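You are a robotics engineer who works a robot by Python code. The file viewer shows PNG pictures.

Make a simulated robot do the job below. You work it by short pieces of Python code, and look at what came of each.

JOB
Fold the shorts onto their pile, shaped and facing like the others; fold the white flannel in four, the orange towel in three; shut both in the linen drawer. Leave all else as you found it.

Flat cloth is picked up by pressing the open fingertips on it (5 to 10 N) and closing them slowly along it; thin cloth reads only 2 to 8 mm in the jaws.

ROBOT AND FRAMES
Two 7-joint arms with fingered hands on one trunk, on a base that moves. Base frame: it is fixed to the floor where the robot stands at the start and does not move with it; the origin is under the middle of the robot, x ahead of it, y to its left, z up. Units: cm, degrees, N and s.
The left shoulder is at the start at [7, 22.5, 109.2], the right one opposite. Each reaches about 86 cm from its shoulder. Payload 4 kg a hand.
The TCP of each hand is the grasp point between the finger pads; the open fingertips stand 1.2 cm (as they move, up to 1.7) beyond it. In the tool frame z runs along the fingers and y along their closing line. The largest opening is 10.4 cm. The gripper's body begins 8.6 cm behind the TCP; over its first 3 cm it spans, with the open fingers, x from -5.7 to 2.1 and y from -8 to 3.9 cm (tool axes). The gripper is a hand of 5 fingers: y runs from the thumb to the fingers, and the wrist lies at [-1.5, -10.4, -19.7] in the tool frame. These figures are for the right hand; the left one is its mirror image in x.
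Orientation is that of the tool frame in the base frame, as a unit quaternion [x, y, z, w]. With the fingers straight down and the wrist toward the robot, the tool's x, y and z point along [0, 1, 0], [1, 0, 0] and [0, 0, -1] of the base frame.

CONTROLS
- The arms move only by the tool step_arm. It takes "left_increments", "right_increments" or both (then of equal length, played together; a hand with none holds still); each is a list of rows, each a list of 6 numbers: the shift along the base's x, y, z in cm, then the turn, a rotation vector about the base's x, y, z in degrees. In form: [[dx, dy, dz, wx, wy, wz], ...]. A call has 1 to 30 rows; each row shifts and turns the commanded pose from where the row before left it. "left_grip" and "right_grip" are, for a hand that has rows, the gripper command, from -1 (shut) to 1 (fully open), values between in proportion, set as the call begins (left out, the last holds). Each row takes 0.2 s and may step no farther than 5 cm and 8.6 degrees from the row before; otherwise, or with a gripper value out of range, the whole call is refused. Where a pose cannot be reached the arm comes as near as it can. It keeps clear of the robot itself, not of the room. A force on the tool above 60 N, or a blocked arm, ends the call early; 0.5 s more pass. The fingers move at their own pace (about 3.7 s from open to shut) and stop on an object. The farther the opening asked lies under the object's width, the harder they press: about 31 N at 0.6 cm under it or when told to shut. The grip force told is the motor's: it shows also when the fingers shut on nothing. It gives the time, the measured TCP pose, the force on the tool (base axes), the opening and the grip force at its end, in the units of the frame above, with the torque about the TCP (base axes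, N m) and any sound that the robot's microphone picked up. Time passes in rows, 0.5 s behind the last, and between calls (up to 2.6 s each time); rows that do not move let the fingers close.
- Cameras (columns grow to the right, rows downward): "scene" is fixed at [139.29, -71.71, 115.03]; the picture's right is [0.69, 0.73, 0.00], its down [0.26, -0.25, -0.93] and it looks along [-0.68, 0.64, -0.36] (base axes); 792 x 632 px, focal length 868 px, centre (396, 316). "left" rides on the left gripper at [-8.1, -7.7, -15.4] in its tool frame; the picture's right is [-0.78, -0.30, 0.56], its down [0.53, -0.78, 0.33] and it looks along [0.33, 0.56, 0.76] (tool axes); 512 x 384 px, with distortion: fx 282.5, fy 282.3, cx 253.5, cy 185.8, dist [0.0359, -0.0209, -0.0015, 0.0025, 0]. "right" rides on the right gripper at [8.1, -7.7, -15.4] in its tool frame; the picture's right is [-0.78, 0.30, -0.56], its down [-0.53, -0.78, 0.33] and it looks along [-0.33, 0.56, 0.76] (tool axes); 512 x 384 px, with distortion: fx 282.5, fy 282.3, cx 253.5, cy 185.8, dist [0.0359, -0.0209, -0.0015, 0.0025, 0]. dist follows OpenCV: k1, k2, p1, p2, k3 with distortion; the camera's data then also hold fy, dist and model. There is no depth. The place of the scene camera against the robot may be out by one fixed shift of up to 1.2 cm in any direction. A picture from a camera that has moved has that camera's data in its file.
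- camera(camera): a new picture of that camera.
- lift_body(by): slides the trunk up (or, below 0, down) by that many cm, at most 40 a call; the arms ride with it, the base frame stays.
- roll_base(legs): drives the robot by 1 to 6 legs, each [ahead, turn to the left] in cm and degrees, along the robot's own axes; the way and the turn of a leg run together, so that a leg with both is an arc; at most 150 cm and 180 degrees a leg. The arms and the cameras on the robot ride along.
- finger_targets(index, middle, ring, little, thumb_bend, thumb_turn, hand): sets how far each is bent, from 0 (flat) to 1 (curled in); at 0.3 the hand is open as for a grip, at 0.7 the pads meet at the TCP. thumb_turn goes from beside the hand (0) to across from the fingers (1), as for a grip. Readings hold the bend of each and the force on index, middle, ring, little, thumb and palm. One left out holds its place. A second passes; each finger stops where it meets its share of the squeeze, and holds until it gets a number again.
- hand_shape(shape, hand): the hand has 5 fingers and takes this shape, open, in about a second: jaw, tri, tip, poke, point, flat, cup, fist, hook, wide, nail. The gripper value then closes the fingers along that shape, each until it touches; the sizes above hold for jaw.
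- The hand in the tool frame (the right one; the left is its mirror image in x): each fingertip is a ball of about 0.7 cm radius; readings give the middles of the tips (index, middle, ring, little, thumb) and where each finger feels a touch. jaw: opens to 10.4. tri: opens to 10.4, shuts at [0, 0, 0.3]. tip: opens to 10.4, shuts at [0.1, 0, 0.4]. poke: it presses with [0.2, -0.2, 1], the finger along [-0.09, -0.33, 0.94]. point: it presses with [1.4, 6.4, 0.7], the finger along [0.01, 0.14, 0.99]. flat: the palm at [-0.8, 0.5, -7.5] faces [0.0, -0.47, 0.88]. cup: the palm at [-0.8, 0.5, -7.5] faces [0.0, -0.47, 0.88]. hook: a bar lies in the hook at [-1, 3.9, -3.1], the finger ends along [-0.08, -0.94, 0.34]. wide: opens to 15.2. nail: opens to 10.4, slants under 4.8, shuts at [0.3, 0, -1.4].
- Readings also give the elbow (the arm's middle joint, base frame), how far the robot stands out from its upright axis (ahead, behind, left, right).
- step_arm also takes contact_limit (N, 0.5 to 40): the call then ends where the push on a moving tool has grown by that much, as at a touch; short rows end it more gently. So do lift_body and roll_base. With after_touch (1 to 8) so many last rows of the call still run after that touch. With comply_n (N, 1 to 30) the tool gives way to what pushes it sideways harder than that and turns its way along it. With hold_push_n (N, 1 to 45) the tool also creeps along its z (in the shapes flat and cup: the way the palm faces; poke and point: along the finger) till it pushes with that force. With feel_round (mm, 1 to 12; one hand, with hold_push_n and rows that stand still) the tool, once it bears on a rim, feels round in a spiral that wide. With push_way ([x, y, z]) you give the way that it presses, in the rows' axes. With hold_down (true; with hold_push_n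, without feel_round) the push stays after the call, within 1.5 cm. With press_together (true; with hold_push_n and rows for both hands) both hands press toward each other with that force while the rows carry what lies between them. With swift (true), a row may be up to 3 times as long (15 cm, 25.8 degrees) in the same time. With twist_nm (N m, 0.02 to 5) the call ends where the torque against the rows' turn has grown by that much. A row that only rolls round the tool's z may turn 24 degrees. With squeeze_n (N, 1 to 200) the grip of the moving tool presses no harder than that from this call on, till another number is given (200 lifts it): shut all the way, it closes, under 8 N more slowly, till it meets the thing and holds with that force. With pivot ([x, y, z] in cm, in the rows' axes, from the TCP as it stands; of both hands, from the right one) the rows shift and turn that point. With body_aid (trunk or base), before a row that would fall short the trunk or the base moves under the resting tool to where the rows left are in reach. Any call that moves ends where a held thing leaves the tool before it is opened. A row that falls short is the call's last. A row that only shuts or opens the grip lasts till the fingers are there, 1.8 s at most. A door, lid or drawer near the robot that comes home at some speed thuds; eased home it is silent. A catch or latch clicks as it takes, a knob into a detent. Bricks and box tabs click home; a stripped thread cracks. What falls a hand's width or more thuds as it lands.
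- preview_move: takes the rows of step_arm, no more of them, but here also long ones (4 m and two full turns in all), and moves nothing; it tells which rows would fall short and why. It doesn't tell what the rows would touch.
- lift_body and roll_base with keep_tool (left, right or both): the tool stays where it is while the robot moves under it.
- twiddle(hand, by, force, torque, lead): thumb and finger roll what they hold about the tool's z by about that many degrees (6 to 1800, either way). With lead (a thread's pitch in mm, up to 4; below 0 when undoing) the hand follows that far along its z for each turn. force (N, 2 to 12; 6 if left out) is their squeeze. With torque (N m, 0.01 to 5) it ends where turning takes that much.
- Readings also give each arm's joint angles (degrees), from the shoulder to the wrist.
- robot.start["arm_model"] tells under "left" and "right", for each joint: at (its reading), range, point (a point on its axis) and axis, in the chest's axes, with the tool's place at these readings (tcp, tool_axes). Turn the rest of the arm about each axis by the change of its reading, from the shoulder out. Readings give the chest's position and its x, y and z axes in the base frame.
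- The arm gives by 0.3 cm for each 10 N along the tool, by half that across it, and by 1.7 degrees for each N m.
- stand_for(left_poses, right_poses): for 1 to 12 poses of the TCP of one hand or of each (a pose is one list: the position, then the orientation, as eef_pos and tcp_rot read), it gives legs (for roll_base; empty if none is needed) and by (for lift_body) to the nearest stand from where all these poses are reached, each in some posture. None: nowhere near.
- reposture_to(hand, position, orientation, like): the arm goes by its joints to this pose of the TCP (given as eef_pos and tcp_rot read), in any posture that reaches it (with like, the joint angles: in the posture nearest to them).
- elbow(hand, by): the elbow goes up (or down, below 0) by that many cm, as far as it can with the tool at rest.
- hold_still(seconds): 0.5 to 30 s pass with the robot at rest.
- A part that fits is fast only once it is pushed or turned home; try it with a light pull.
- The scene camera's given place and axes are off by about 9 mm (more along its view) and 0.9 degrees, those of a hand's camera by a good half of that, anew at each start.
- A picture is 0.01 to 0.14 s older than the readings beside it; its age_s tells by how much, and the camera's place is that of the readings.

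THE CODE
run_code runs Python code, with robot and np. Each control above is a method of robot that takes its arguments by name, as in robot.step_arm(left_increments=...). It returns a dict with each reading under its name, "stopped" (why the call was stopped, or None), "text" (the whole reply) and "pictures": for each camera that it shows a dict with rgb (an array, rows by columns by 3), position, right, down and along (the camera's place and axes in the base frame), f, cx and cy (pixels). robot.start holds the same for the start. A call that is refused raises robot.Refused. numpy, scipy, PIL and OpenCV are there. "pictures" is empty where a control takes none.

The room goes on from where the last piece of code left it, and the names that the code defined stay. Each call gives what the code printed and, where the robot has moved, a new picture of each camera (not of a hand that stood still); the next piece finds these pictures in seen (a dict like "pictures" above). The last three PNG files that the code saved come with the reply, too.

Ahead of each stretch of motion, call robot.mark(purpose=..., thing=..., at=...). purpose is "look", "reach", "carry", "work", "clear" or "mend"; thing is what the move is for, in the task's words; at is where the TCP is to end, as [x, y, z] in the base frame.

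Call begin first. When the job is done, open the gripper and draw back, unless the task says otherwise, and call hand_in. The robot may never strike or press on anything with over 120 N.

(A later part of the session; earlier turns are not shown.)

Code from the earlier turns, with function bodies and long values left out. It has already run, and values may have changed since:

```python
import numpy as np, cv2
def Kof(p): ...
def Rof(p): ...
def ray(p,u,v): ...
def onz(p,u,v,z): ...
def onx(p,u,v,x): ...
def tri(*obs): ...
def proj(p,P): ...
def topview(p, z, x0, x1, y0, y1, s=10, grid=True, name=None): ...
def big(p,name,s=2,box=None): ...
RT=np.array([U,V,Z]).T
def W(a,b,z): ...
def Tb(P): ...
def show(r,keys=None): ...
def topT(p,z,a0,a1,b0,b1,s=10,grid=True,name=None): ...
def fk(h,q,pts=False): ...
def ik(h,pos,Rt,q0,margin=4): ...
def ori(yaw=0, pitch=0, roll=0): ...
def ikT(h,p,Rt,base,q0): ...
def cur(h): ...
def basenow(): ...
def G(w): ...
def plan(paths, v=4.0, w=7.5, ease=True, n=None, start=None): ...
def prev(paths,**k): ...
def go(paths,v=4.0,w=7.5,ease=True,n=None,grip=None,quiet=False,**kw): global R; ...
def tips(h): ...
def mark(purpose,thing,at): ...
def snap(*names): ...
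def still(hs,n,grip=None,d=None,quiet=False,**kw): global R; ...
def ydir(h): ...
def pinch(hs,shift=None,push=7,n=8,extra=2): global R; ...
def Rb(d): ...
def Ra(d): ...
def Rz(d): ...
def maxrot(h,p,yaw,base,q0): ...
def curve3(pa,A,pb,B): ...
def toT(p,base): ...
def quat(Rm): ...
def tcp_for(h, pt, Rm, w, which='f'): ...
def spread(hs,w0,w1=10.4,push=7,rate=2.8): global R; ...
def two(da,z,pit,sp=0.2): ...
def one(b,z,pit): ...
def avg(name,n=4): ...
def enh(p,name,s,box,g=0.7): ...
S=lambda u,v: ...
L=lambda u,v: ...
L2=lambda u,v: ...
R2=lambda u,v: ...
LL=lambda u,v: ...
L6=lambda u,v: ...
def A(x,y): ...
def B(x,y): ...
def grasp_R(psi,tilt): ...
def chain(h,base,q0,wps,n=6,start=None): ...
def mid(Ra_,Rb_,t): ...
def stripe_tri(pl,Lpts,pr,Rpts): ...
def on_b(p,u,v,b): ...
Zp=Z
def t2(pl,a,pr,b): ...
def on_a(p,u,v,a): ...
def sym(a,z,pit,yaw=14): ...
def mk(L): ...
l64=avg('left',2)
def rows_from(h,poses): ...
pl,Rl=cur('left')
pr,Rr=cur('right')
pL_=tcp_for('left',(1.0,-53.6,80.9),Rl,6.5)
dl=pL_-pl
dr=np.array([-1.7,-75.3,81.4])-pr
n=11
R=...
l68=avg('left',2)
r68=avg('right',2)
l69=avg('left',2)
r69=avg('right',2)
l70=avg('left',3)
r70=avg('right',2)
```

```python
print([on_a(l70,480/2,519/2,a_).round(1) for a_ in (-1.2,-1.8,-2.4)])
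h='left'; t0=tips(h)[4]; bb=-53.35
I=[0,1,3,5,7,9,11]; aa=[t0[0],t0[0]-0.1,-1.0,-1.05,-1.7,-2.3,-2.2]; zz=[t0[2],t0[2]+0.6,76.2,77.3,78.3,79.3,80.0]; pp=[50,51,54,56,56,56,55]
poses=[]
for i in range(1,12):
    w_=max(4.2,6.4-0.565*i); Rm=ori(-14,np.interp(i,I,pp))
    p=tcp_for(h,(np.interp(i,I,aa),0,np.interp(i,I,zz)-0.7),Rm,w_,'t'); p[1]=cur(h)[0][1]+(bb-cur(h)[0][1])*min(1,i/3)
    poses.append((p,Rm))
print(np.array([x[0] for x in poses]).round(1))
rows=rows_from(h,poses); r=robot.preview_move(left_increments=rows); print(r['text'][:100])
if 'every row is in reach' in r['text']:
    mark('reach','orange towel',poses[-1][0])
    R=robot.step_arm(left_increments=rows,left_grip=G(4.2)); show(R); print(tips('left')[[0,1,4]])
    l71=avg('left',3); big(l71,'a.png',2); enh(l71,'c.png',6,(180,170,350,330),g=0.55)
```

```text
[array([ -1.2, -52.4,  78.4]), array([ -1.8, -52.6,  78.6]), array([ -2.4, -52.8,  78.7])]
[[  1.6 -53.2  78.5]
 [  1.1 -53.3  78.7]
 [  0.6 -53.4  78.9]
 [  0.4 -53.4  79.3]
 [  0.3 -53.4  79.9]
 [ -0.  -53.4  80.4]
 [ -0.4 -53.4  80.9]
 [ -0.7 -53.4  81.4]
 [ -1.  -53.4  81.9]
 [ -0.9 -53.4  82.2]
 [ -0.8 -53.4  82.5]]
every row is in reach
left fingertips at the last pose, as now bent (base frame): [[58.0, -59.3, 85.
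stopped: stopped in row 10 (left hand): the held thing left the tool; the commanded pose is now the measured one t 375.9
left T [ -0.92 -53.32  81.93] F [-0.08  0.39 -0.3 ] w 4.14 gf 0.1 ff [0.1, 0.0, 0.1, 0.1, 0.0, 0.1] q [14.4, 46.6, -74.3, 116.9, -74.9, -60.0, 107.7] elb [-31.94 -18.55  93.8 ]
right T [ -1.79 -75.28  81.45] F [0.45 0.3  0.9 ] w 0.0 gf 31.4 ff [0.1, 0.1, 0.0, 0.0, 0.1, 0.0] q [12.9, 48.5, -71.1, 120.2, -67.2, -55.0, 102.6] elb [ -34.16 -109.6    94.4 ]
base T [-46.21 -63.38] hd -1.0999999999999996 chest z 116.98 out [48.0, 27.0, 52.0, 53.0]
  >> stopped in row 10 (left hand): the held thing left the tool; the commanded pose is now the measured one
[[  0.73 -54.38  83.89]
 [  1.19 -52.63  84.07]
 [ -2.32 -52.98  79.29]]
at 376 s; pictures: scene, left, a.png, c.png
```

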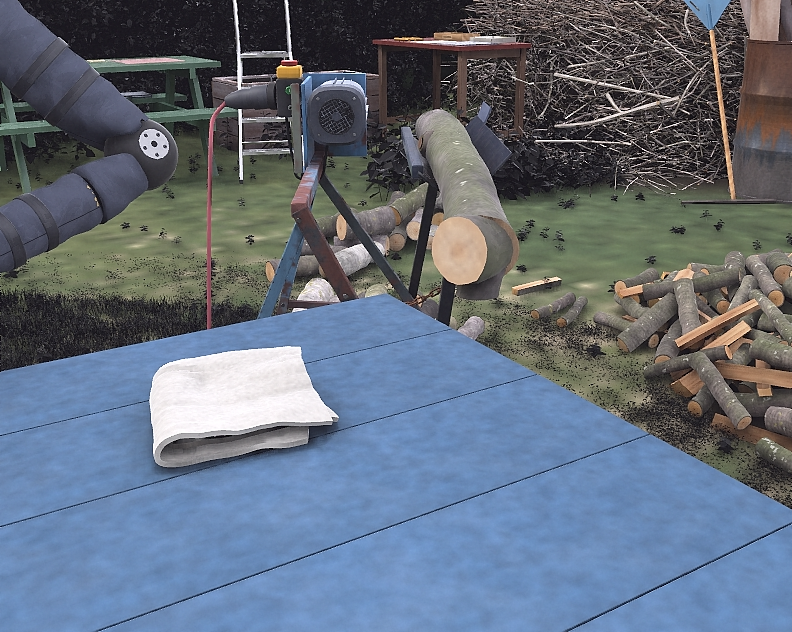

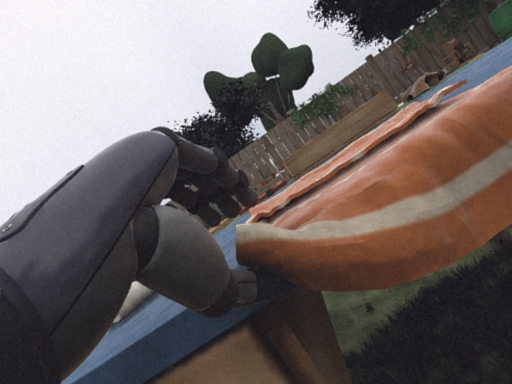

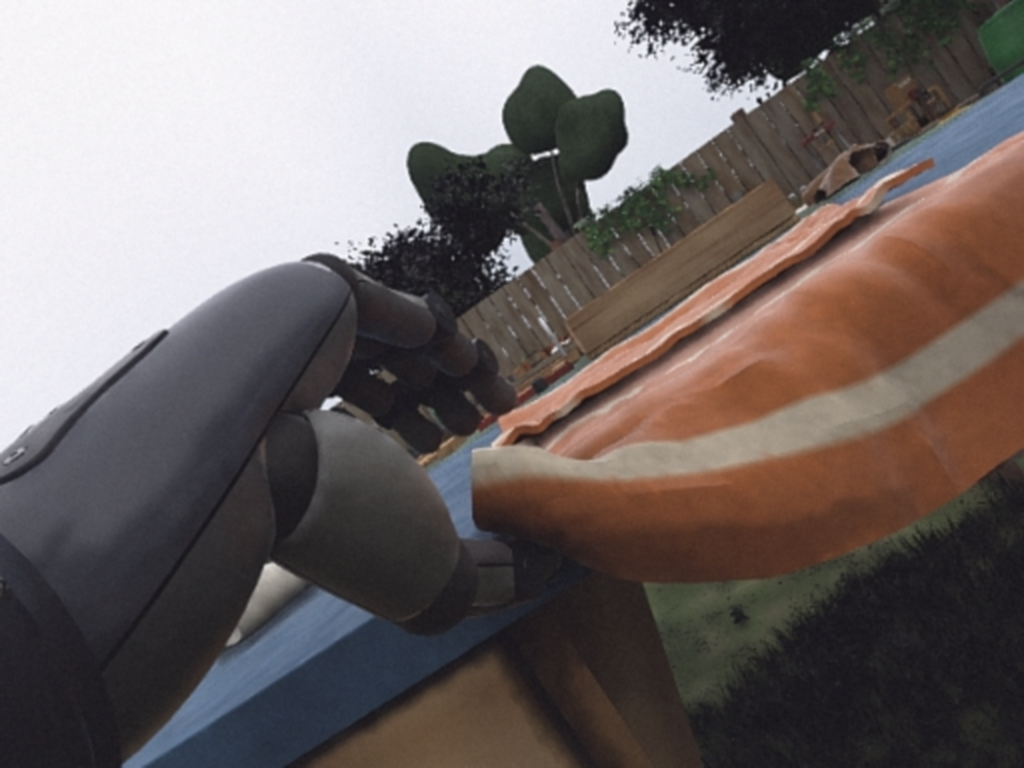

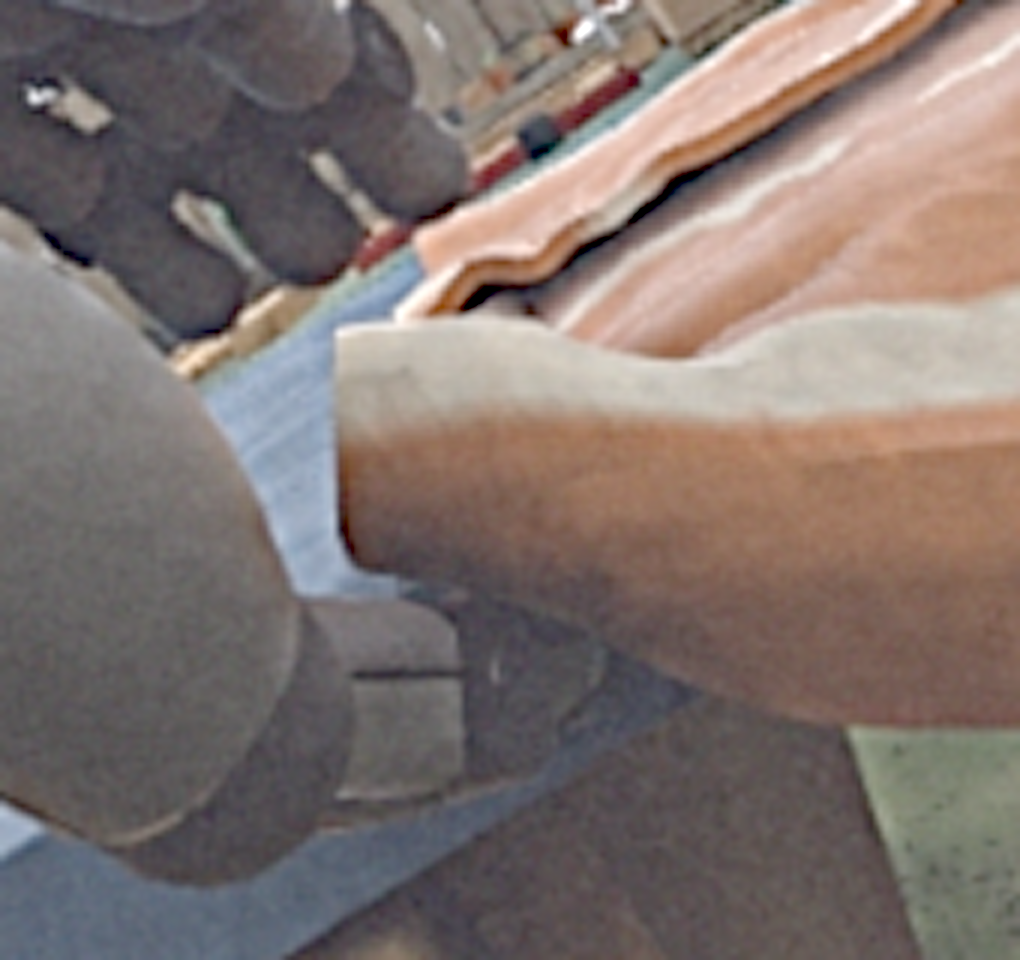

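```python
pl,Rl=cur('left'); pr,Rr=cur('right')
Rl2=ori(-14,62); t0=tips('left')[4]
pL_=tcp_for('left',(t0[0]+0.5,0,t0[2]+3.5-0.7),Rl2,4.2,'t'); pL_[1]=pl[1]
P={'left':[(pL_,Rl2)],'right':[(pr+[0.3,0,3.0],None)]}
r=prev(P,v=0.9,w=2)
if 'every row is in reach' in r['text']:
    mark('work','orange towel',pL_); go(P,v=0.9,w=2); print(tips('left')[[0,1,4]])
    l72=avg('left',3); r72=avg('right',2); big(l72,'a.png',2); big(r72,'b.png',2); enh(l72,'c.png',6,(180,170,350,330),g=0.55)
```

```text
6 rows: every row is in reach
left fingertips at the last pose, as now bent (base frame): [[57.2, -58.8, 87.6], [58.0, -57.3, 87.7], [58.4, -55.7, 87.9], [58.2, -53.9, 88.6], [55.0, -57.1, 82.6]]
right fingertips at the last pose, as now bent (base frame): [[51.0, -78.3, 84.2], [50.8, -79.9, 84.0], [50.8, -81.6, 84.3], [50.1, -83.2, 85.3], [50.1, -78.8, 83.4]]
stopped: None t 377.7
left T [ -0.77 -53.32  85.48] F [ 0.11  1.86 -1.2 ] w 4.29 gf 0.1 ff [0.1, 0.1, 0.1, 0.1, 0.0, 0.0] q [14.2, 47.2, -73.3, 119.0, -80.7, -61.7, 109.4] elb [-32.   -18.25  94.  ]
right T [ -1.44 -75.26  84.46] F [0.87 0.7  0.1 ] w 0.0 gf 30.8 ff [0.0, 0.0, 0.0, 0.1, 0.0, 0.0] q [14.1, 50.0, -69.4, 125.4, -61.9, -55.4, 97.3] elb [ -33.82 -110.24   95.2 ]
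base T [-46.22 -63.38] hd -1.0999999999999996 chest z 116.97 out [48.0, 27.0, 52.0, 54.0]
[[  0.74 -54.41  87.73]
 [  1.09 -52.56  87.81]
 [ -1.88 -53.06  82.7 ]]
at 378 s; pictures: scene, right, left, a.png, b.png, c.png
```

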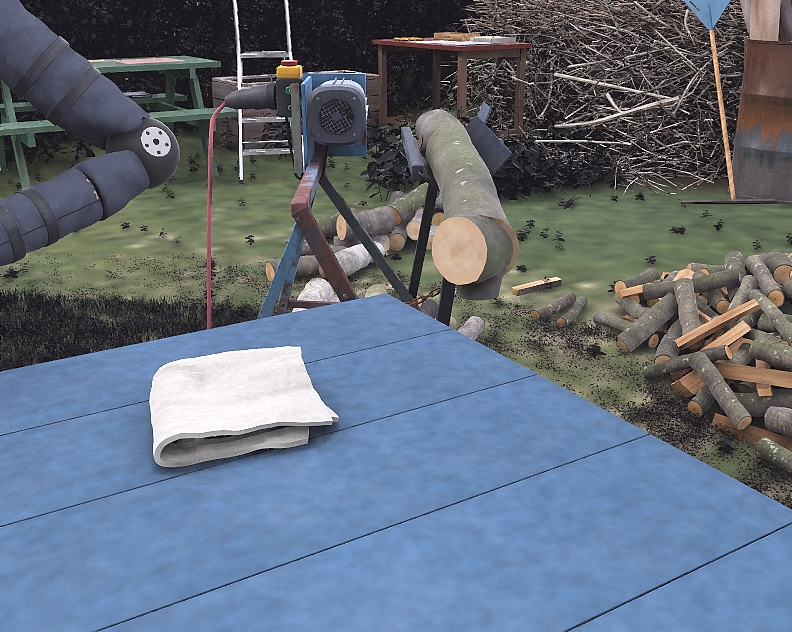

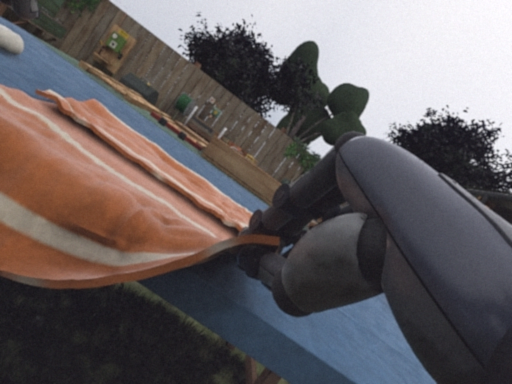

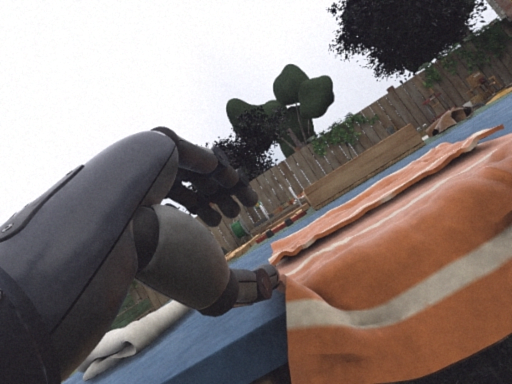

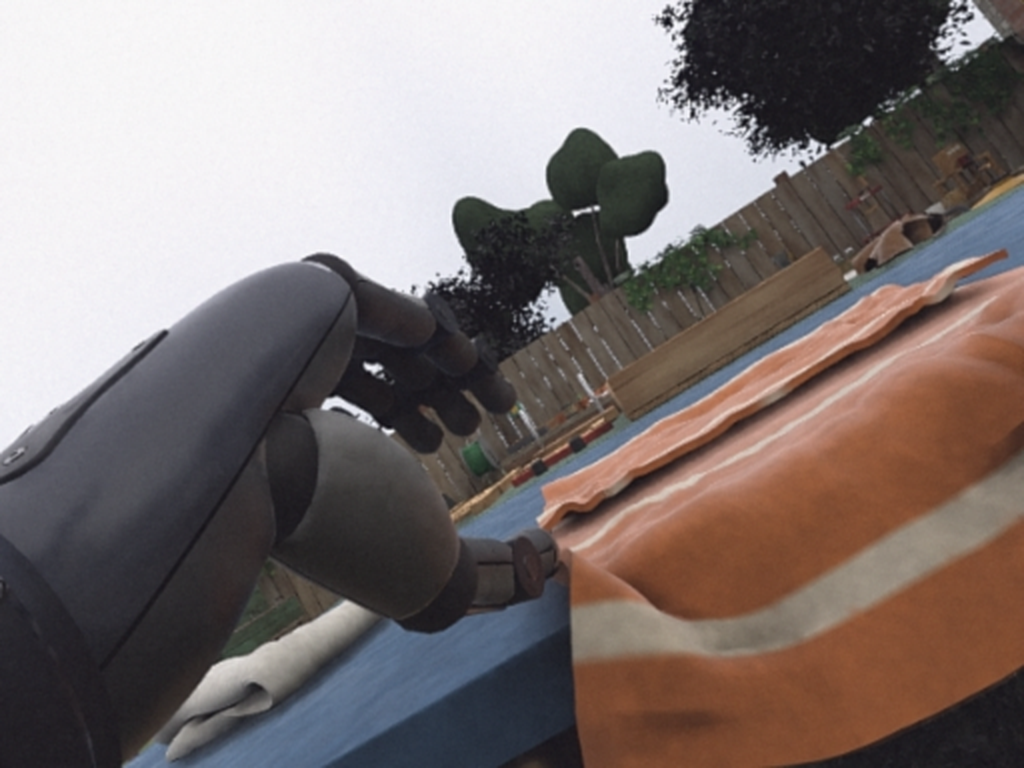

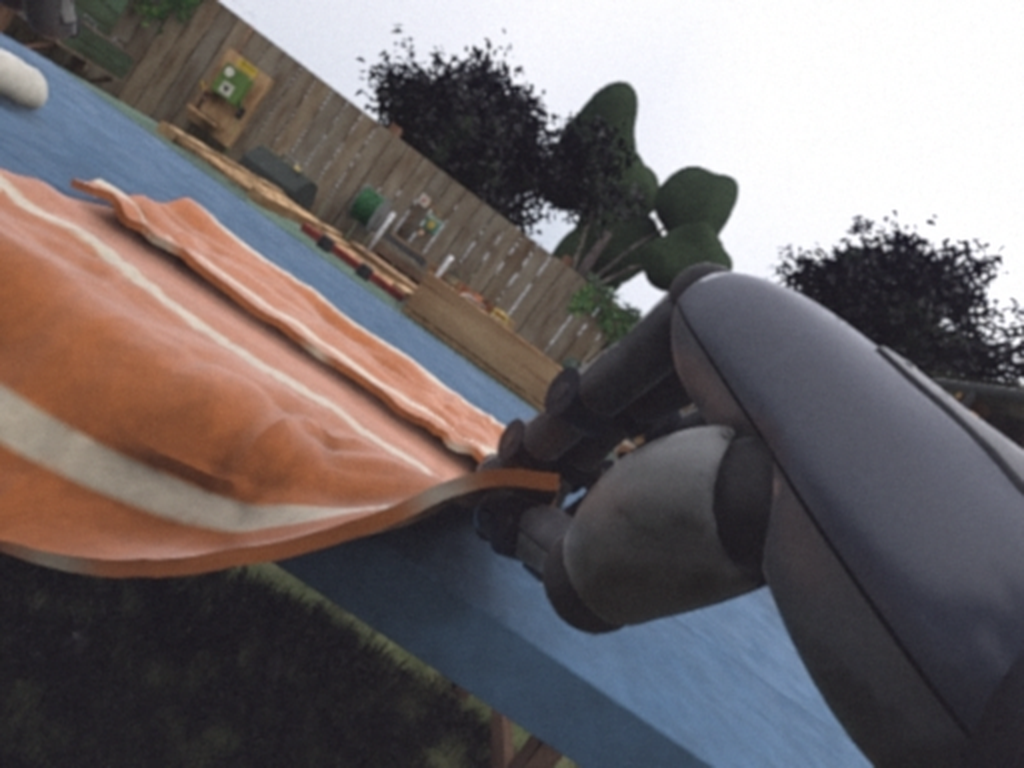

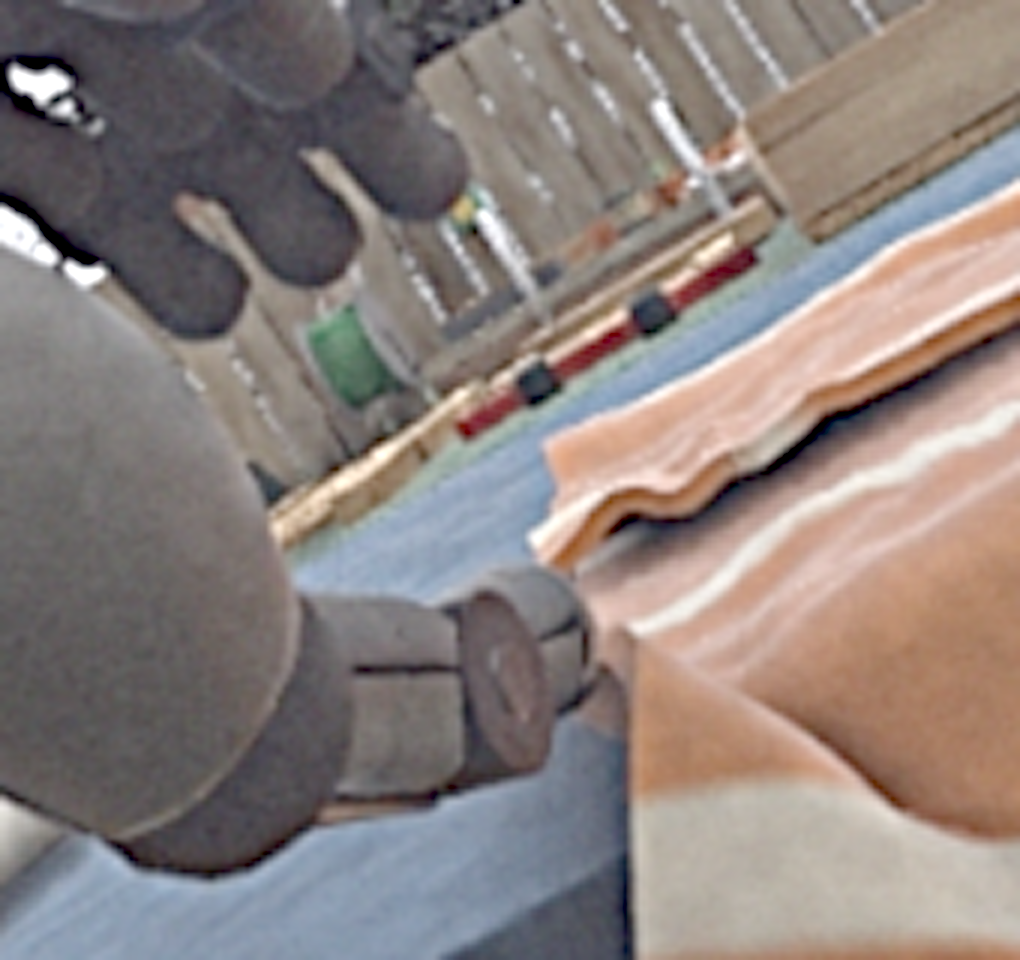

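```python
pl,Rl=cur('left'); pr,Rr=cur('right')
Rp=ori(-14,0)
P={'left':[((6,-55,88),mid(Rl,Rp,.45)),((16,-58.5,86),mid(Rl,Rp,.92)),((16.5,-58.5,82.6),Rp)]}
r=prev(P,v=2.5,w=7)
if 'every row is in reach' in r['text']:
    mark('mend','orange towel',(16.5,-58.5,82)); go(P,v=2.5,w=7,grip={'left':3.0},quiet=True)
    still(['left'],6,hold_push_n=4.5)
    mark('mend','orange towel',(21.5,-58.5,82))
    l73,r73=snap('left','right'); big(l73,'a.png',2); big(r73,'b.png',2)
```

```text
12 rows: every row is in reach
left fingertips at the last pose, as now bent (base frame): [[74.1, -68.0, 82.2], [74.8, -66.5, 82.2], [75.5, -65.1, 82.6], [76.4, -63.7, 83.8], [69.1, -64.9, 82.2]]
stopped: None t 382.2
left T [ 16.61 -58.53  81.8 ] F [0.52 0.42 3.1 ] w 2.93 gf 0.1 ff [0.0, 0.1, 0.0, 0.0, 0.0, 0.0] q [57.2, 23.9, -68.9, 84.8, 33.7, -65.4, 46.5] elb [-12.25 -29.9  100.8 ]
right T [ -1.5  -75.28  84.45] F [0.85 0.79 0.  ] w 0.0 gf 30.9 ff [0.0, 0.0, 0.1, 0.1, 0.1, 0.0] q [14.1, 50.0, -69.4, 125.3, -61.9, -55.4, 97.4] elb [ -33.82 -110.24   95.2 ]
base T [-46.22 -63.39] hd -1.0999999999999996 chest z 116.98 out [69.0, 27.0, 42.0, 54.0]
at 382 s; pictures: scene, left, a.png, b.png
```

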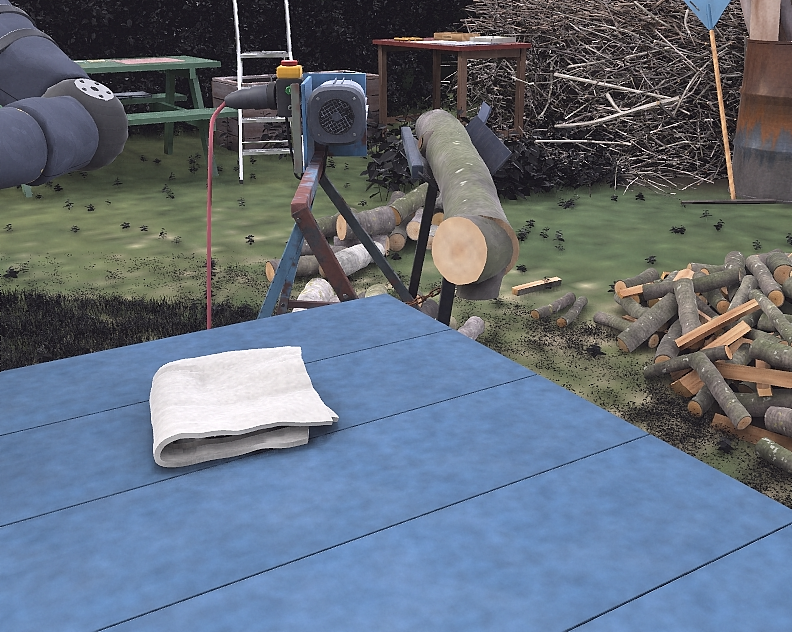

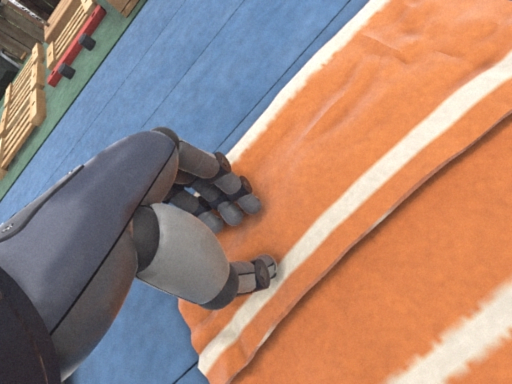

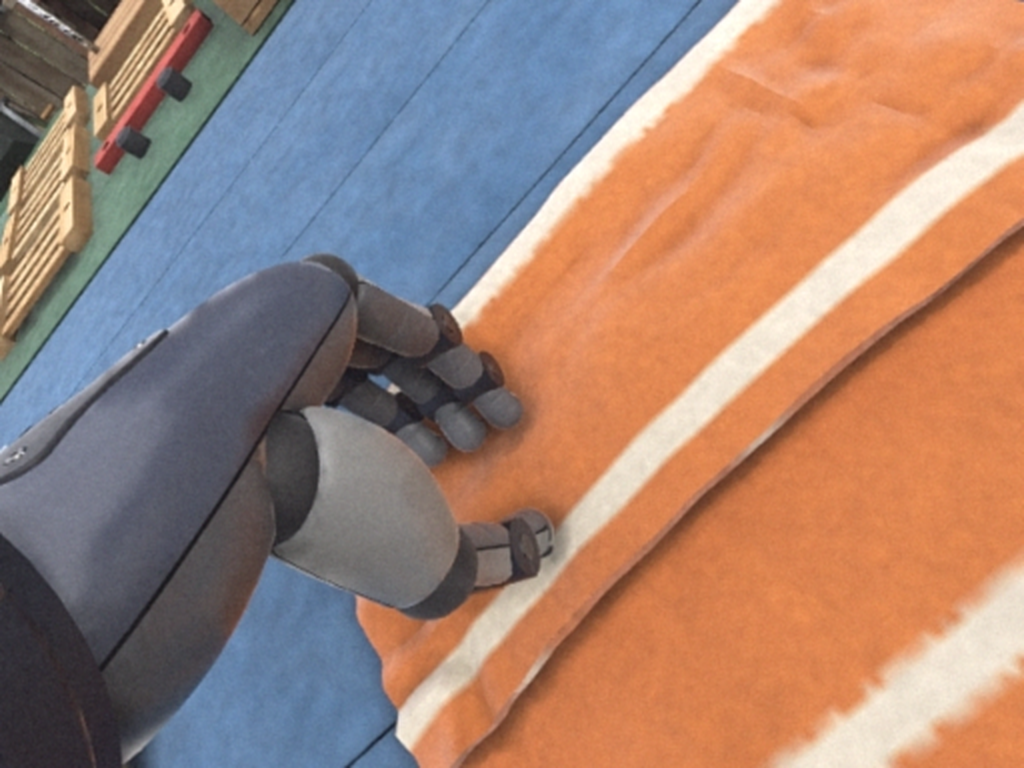

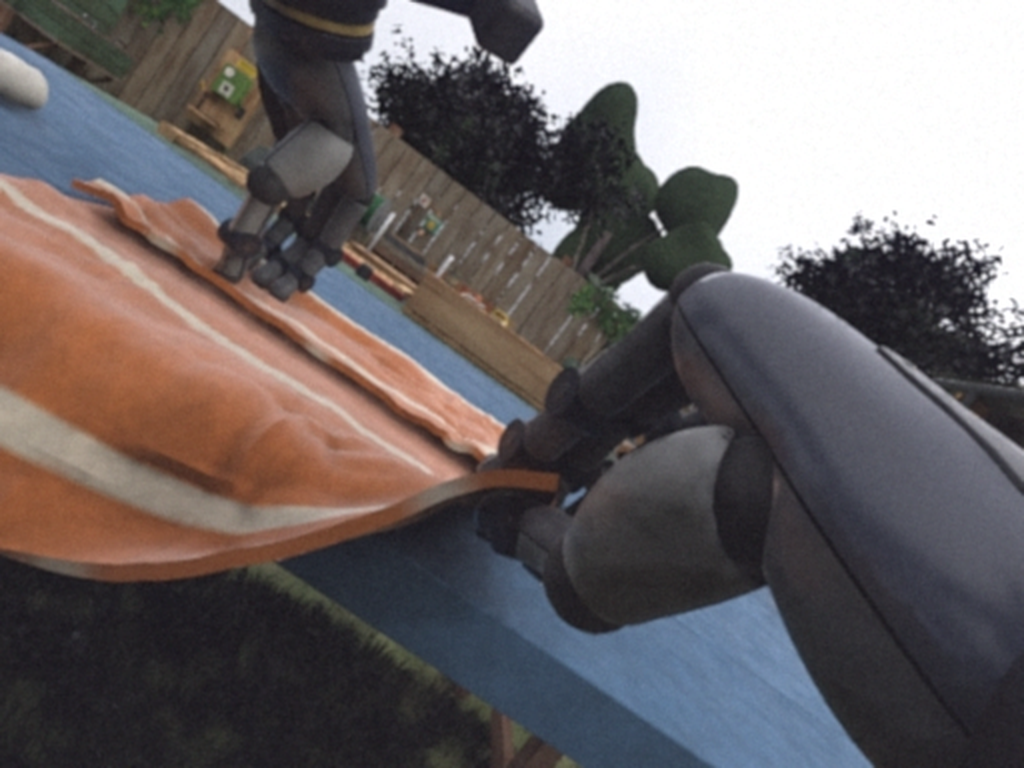

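```python
pl,Rl=cur('left'); pr,Rr=cur('right')
go({'left':[(pl+[5,0,-0.12],None)],'right':[(pr+[4.2,-0.4,0],None)]},v=1.0)
l74,r74=snap('left','right')
Rg=ori(-14,33)
pg=tcp_for('left',(1.2,-54.2,83.2),Rg,3.0); print(pg)
P={'left':[(cur('left')[0]+[-0.3,0,3.5],None),((10,-56,87),mid(Rl,Rg,.6)),(pg,Rg)]}
r=prev(P,v=2.6,w=6)
if 'every row is in reach' in r['text']:
    mark('reach','orange towel',pg); go(P,v=2.6,w=6); print(tips('left')[[0,1,4]])
    l75=avg('left',3); r75=avg('right',2); big(l74,'c.png',1.5); big(l75,'a.png',2); big(r75,'b.png',2)
```

```text
stopped: None t 384.8
left T [ 21.55 -58.55  81.76] F [-1.47 -0.31  6.4 ] w 2.77 gf 0.1 ff [0.1, 0.0, 0.1, 0.0, 0.0, 0.0] q [60.3, 18.5, -67.8, 70.6, 37.4, -60.2, 39.0] elb [-10.61 -32.82 101.8 ]
right T [  2.77 -75.63  84.4 ] F [ 1.07 -0.69 -0.5 ] w 0.0 gf 30.9 ff [0.1, 0.0, 0.0, 0.0, 0.0, 0.0] q [19.3, 48.3, -68.0, 120.1, -57.2, -51.5, 98.1] elb [ -31.59 -109.66   95.2 ]
base T [-46.21 -63.38] hd -1.0999999999999996 chest z 116.97 out [74.0, 27.0, 39.0, 53.0]
[ -0.85 -53.95  83.02]
12 rows: every row is in reach
left fingertips at the last pose, as now bent (base frame): [[57.3, -59.7, 83.5], [58.1, -58.0, 83.5], [58.7, -56.6, 83.9], [58.9, -54.9, 84.9], [54.2, -57.4, 81.1]]
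stopped: None t 387.7
left T [ -0.88 -53.92  82.7 ] F [ 1.03 -1.01 -0.2 ] w 2.86 gf 0.0 ff [0.0, 0.0, 0.0, 0.0, 0.0, 0.0] q [24.5, 47.9, -72.7, 129.3, -31.0, -63.5, 80.7] elb [-28.06 -18.03  95.8 ]
right T [  2.85 -75.64  84.35] F [ 1.54  0.43 -0.5 ] w 0.0 gf 31.0 ff [0.0, 0.0, 0.0, 0.0, 0.0, 0.1] q [19.3, 48.3, -68.0, 120.1, -57.2, -51.5, 98.1] elb [ -31.59 -109.66   95.2 ]
base T [-46.22 -63.39] hd -1.0999999999999996 chest z 116.98 out [51.0, 27.0, 53.0, 53.0]
[[  1.01 -55.02  83.43]
 [  1.43 -53.31  83.55]
 [ -2.57 -53.56  81.26]]
at 388 s; pictures: scene, right, left, c.png, a.png, b.png
```

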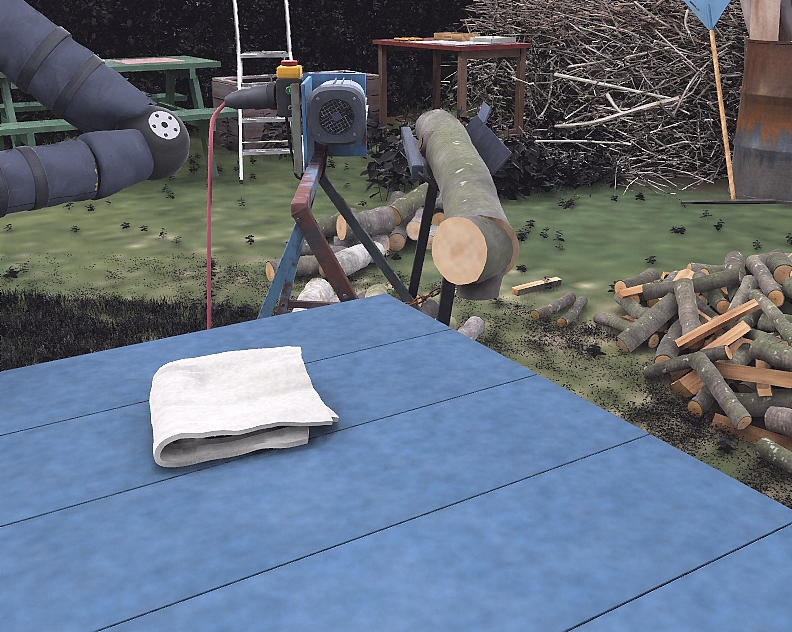

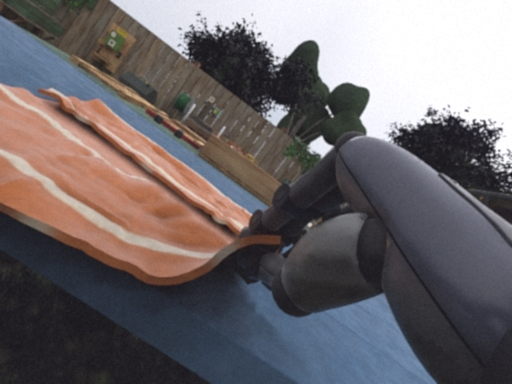

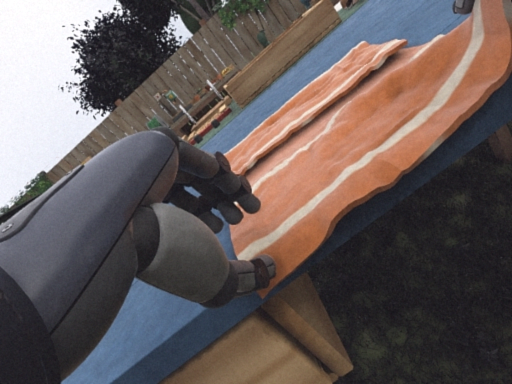

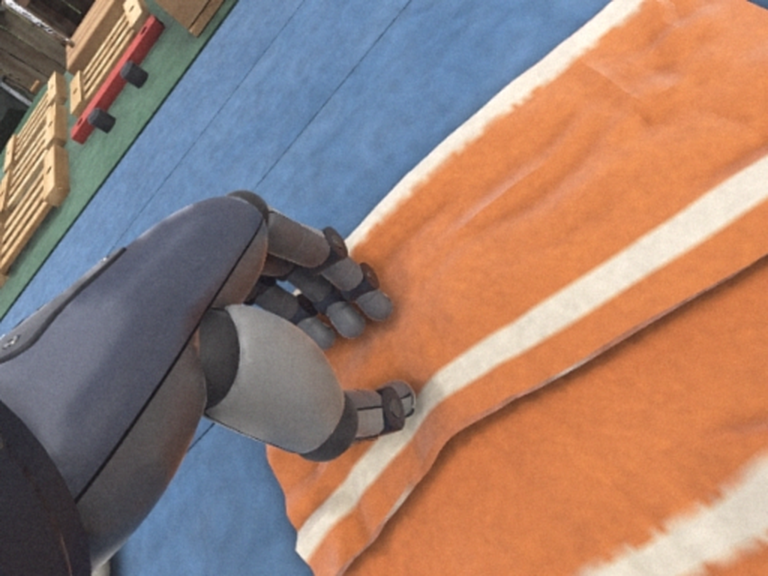

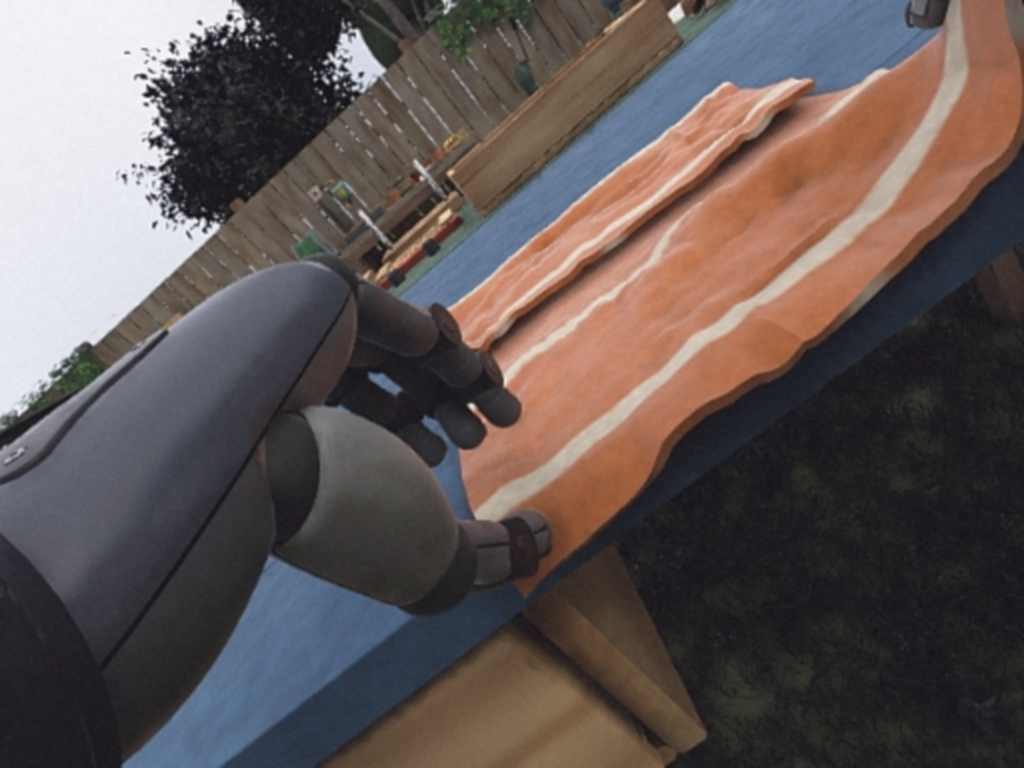

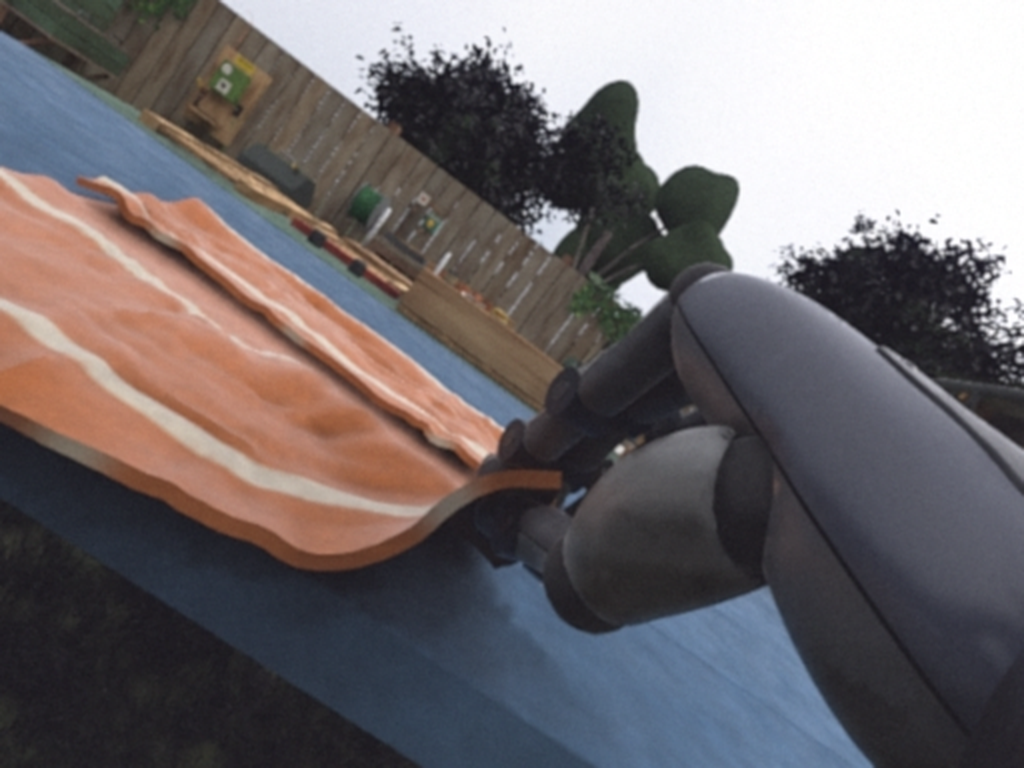

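```python
for z in (80.5,81.0): print(z,'stripe',[Zp(l75,*q,z) for q in [(478,517),(540,478),(600,428),(700,340)]])
for z in (79.0,79.6,80.2): print(z,'hem',[Zp(l75,*q,z) for q in [(525,597),(580,548),(650,483),(700,410)]])
print('hem mid',t2(l75,(868,295),r75,(65,447)))
print('flap R corner',t2(l75,(813,82),r75,(478,468)),'flap L',on_b(r75,78/2,182/2,-51.3))
print('s4',[Zp(l75,*q,80.6) for q in [(505,380),(600,300),(880,73)]])
```

```text
80.5 stripe [array([  2.2, -51. ,  80.5]), array([  1.6, -54.1,  80.5]), array([  1.8, -57.1,  80.5]), array([  2.4, -62.1,  80.5])]
81.0 stripe [array([  1.4, -51.4,  81. ]), array([  0.8, -54.3,  81. ]), array([  1. , -57.1,  81. ]), array([  1.5, -61.9,  81. ])]
79.0 hem [array([ -1.4, -51.5,  79. ]), array([ -1.1, -54. ,  79. ]), array([ -0.6, -57.3,  79. ]), array([  1. , -60.4,  79. ])]
79.6 hem [array([ -2.2, -51.8,  79.6]), array([ -1.9, -54.2,  79.6]), array([ -1.4, -57.3,  79.6]), array([  0.1, -60.3,  79.6])]
80.2 hem [array([ -2.9, -52.1,  80.2]), array([ -2.7, -54.4,  80.2]), array([ -2.2, -57.4,  80.2]), array([ -0.8, -60.1,  80.2])]
hem mid (array([ -2.02, -65.88,  80.43]), 0.25)
flap R corner (array([ 13.46, -76.32,  81.76]), 0.28) flap L [ 15.5  -51.3   81.45]
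s4 [array([ 12.1, -54.2,  80.6]), array([ 12.3, -61. ,  80.6]), array([ 12. , -78.4,  80.6])]
at 388 s; pictures: none, as the robot has not moved
```

```python
go({'left':[((-1.8,-54,81.8),None),((-1.7,-54,80.8),None),((-0.9,-54,80.55),None)]},v=0.8,ease=False,quiet=True)
still(['left'],4,d={'left':(0,0,-0.3)},hold_push_n=3.5,push_way=[0,0,-1],quiet=True)
print(tips('left')[[0,1,4]],R['left_ft_force'])
l76=avg('left',3); enh(l76,'a.png',6,(180,170,350,330),g=0.55)
still(['left'],3,d={'left':(0.42,0,0.28)},grip={'left':1.7})
print(tips('left')[[0,1,4]])
l77=avg('left',3); enh(l77,'b.png',6,(180,170,350,330),g=0.55)
```

```text
[[  0.99 -55.11  80.91]
 [  1.5  -53.46  81.01]
 [ -2.54 -53.62  78.65]] [0.9, 0.2, 5.7]
stopped: None t 391.4
left T [ -0.81 -54.09  80.48] F [-6.19  0.73  6.4 ] w 1.67 gf 14.9 ff [0.0, 0.0, 0.0, 0.0, 8.0, 0.0] q [22.3, 46.7, -72.6, 125.3, -34.5, -60.7, 83.0] elb [-28.76 -18.59  95.  ]
right T [  2.71 -75.63  84.45] F [ 1.62  0.55 -0.3 ] w 0.0 gf 31.1 ff [0.0, 0.1, 0.0, 0.1, 0.1, 0.0] q [19.3, 48.3, -68.0, 120.1, -57.2, -51.5, 98.1] elb [ -31.59 -109.66   95.2 ]
base T [-46.23 -63.38] hd -1.0999999999999996 chest z 116.99 out [51.0, 27.0, 52.0, 53.0]
[[  0.23 -54.93  81.03]
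 [  0.56 -53.36  81.02]
 [ -1.27 -54.12  80.31]]
at 391 s; pictures: scene, left, a.png, b.png
```

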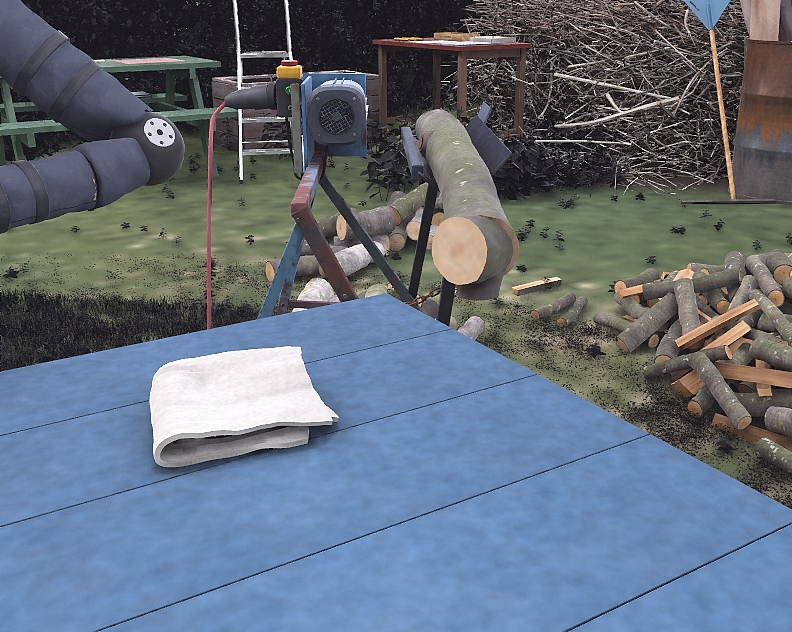

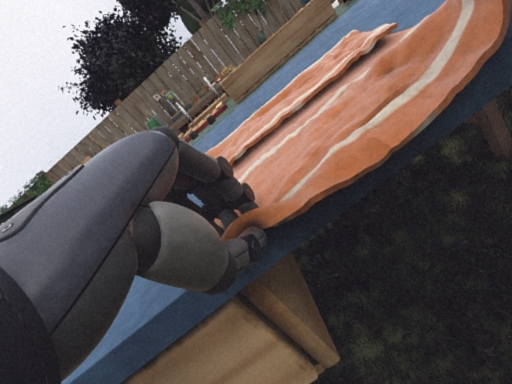

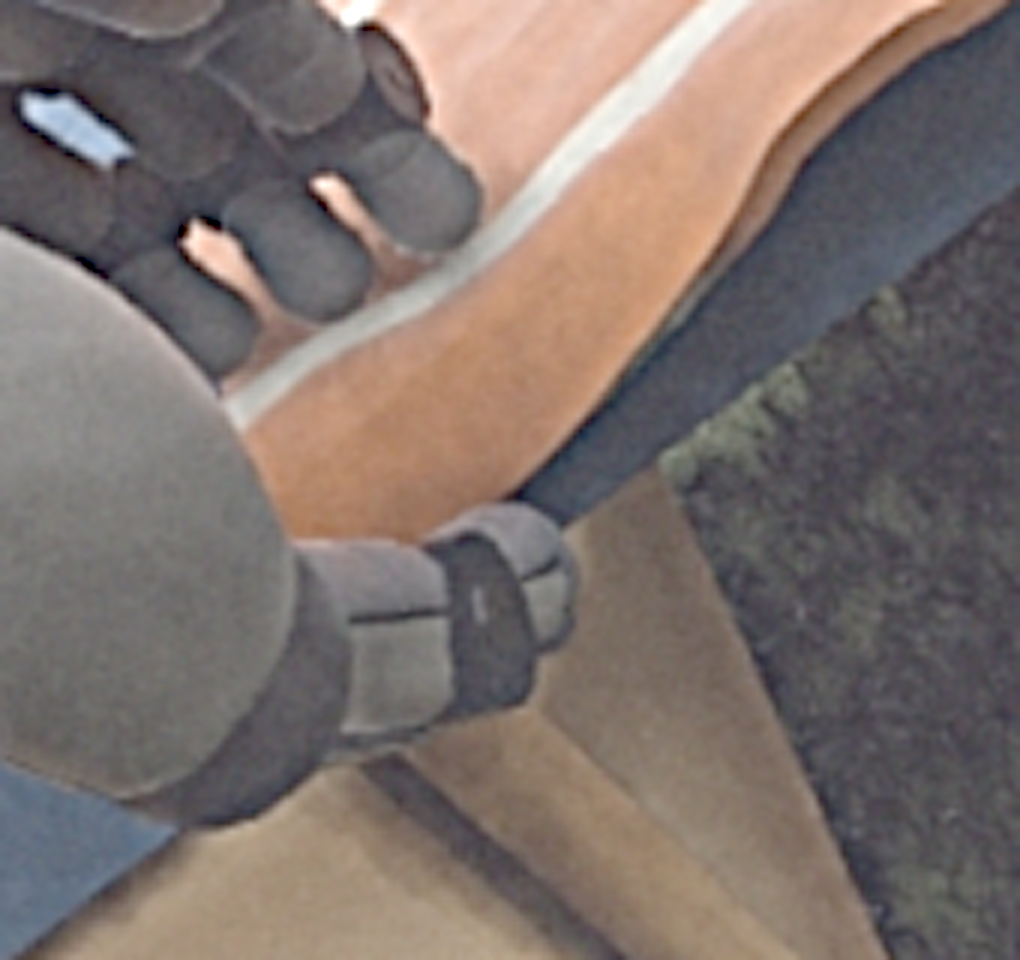

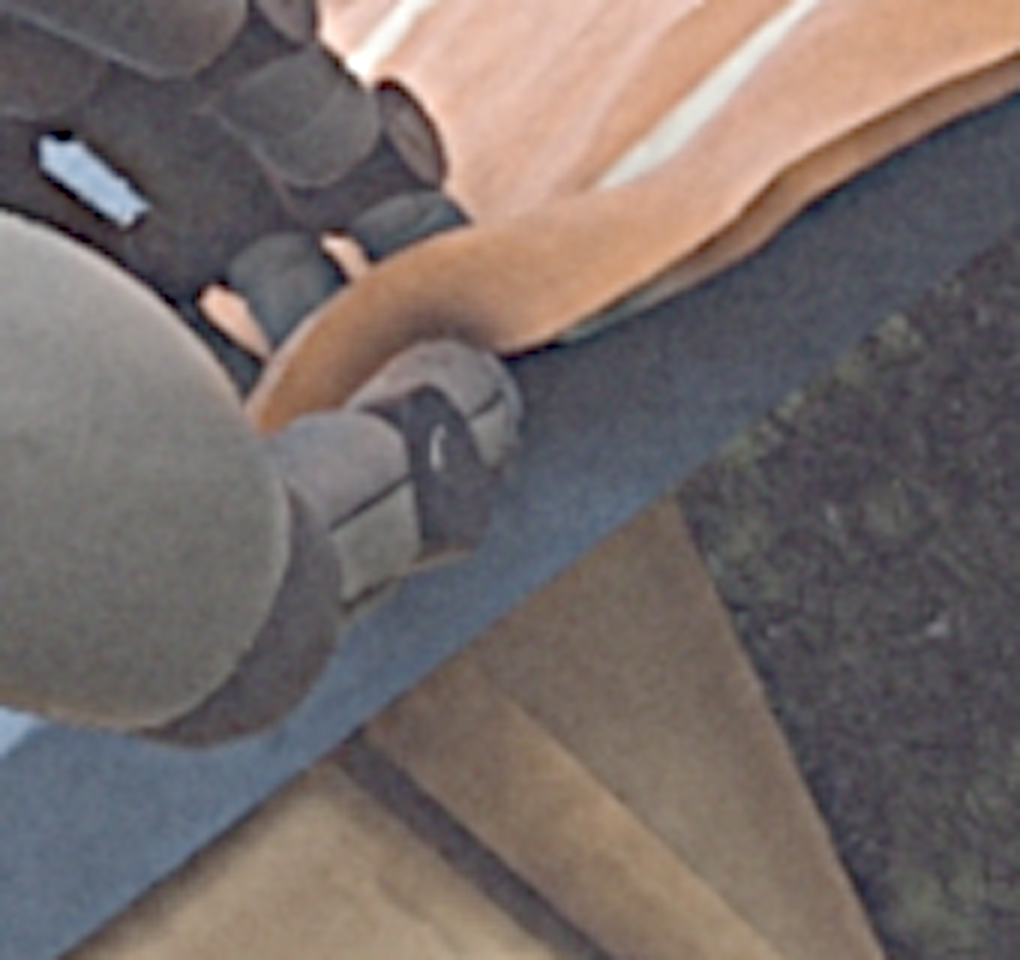

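```python
R=robot.step_arm(left_increments=[[0]*6]*2+[np.r_[RT@np.array([-0.08,0,0.15]),0,0,0].tolist()]*3+[[0]*6]*3,left_grip=-1); show(R); print(tips('left')[[0,1,4]]); print(R['left_fingertips'])
l78=avg('left',3); enh(l78,'a.png',6,(180,170,350,330),g=0.55)
```

```text
stopped: None t 393.2
left T [ -0.71 -53.99  80.64] F [ 0.04 -1.63  0.7 ] w 1.54 gf 4.8 ff [0.0, 0.0, 0.0, 0.1, 1.2, 0.0] q [22.5, 46.9, -72.5, 125.8, -33.8, -61.0, 82.4] elb [-28.69 -18.47  95.1 ]
right T [  2.83 -75.64  84.39] F [ 1.62  0.55 -0.3 ] w 0.0 gf 31.1 ff [0.0, 0.1, 0.1, 0.0, 0.1, 0.0] q [19.3, 48.4, -68.0, 120.1, -57.2, -51.5, 98.1] elb [ -31.59 -109.66   95.2 ]
base T [-46.21 -63.38] hd -1.0999999999999996 chest z 116.98 out [51.0, 27.0, 52.0, 53.0]
[[  0.4  -54.97  81.03]
 [  0.8  -53.22  81.1 ]
 [ -1.31 -53.89  80.08]]
[[-0.69, 1.32, 0.38], [1.11, 1.33, 0.3], [2.73, 1.07, -0.02], [4.15, 1.2, -1.28], [-0.05, -0.81, 0.15]]
at 393 s; pictures: scene, a.png
```

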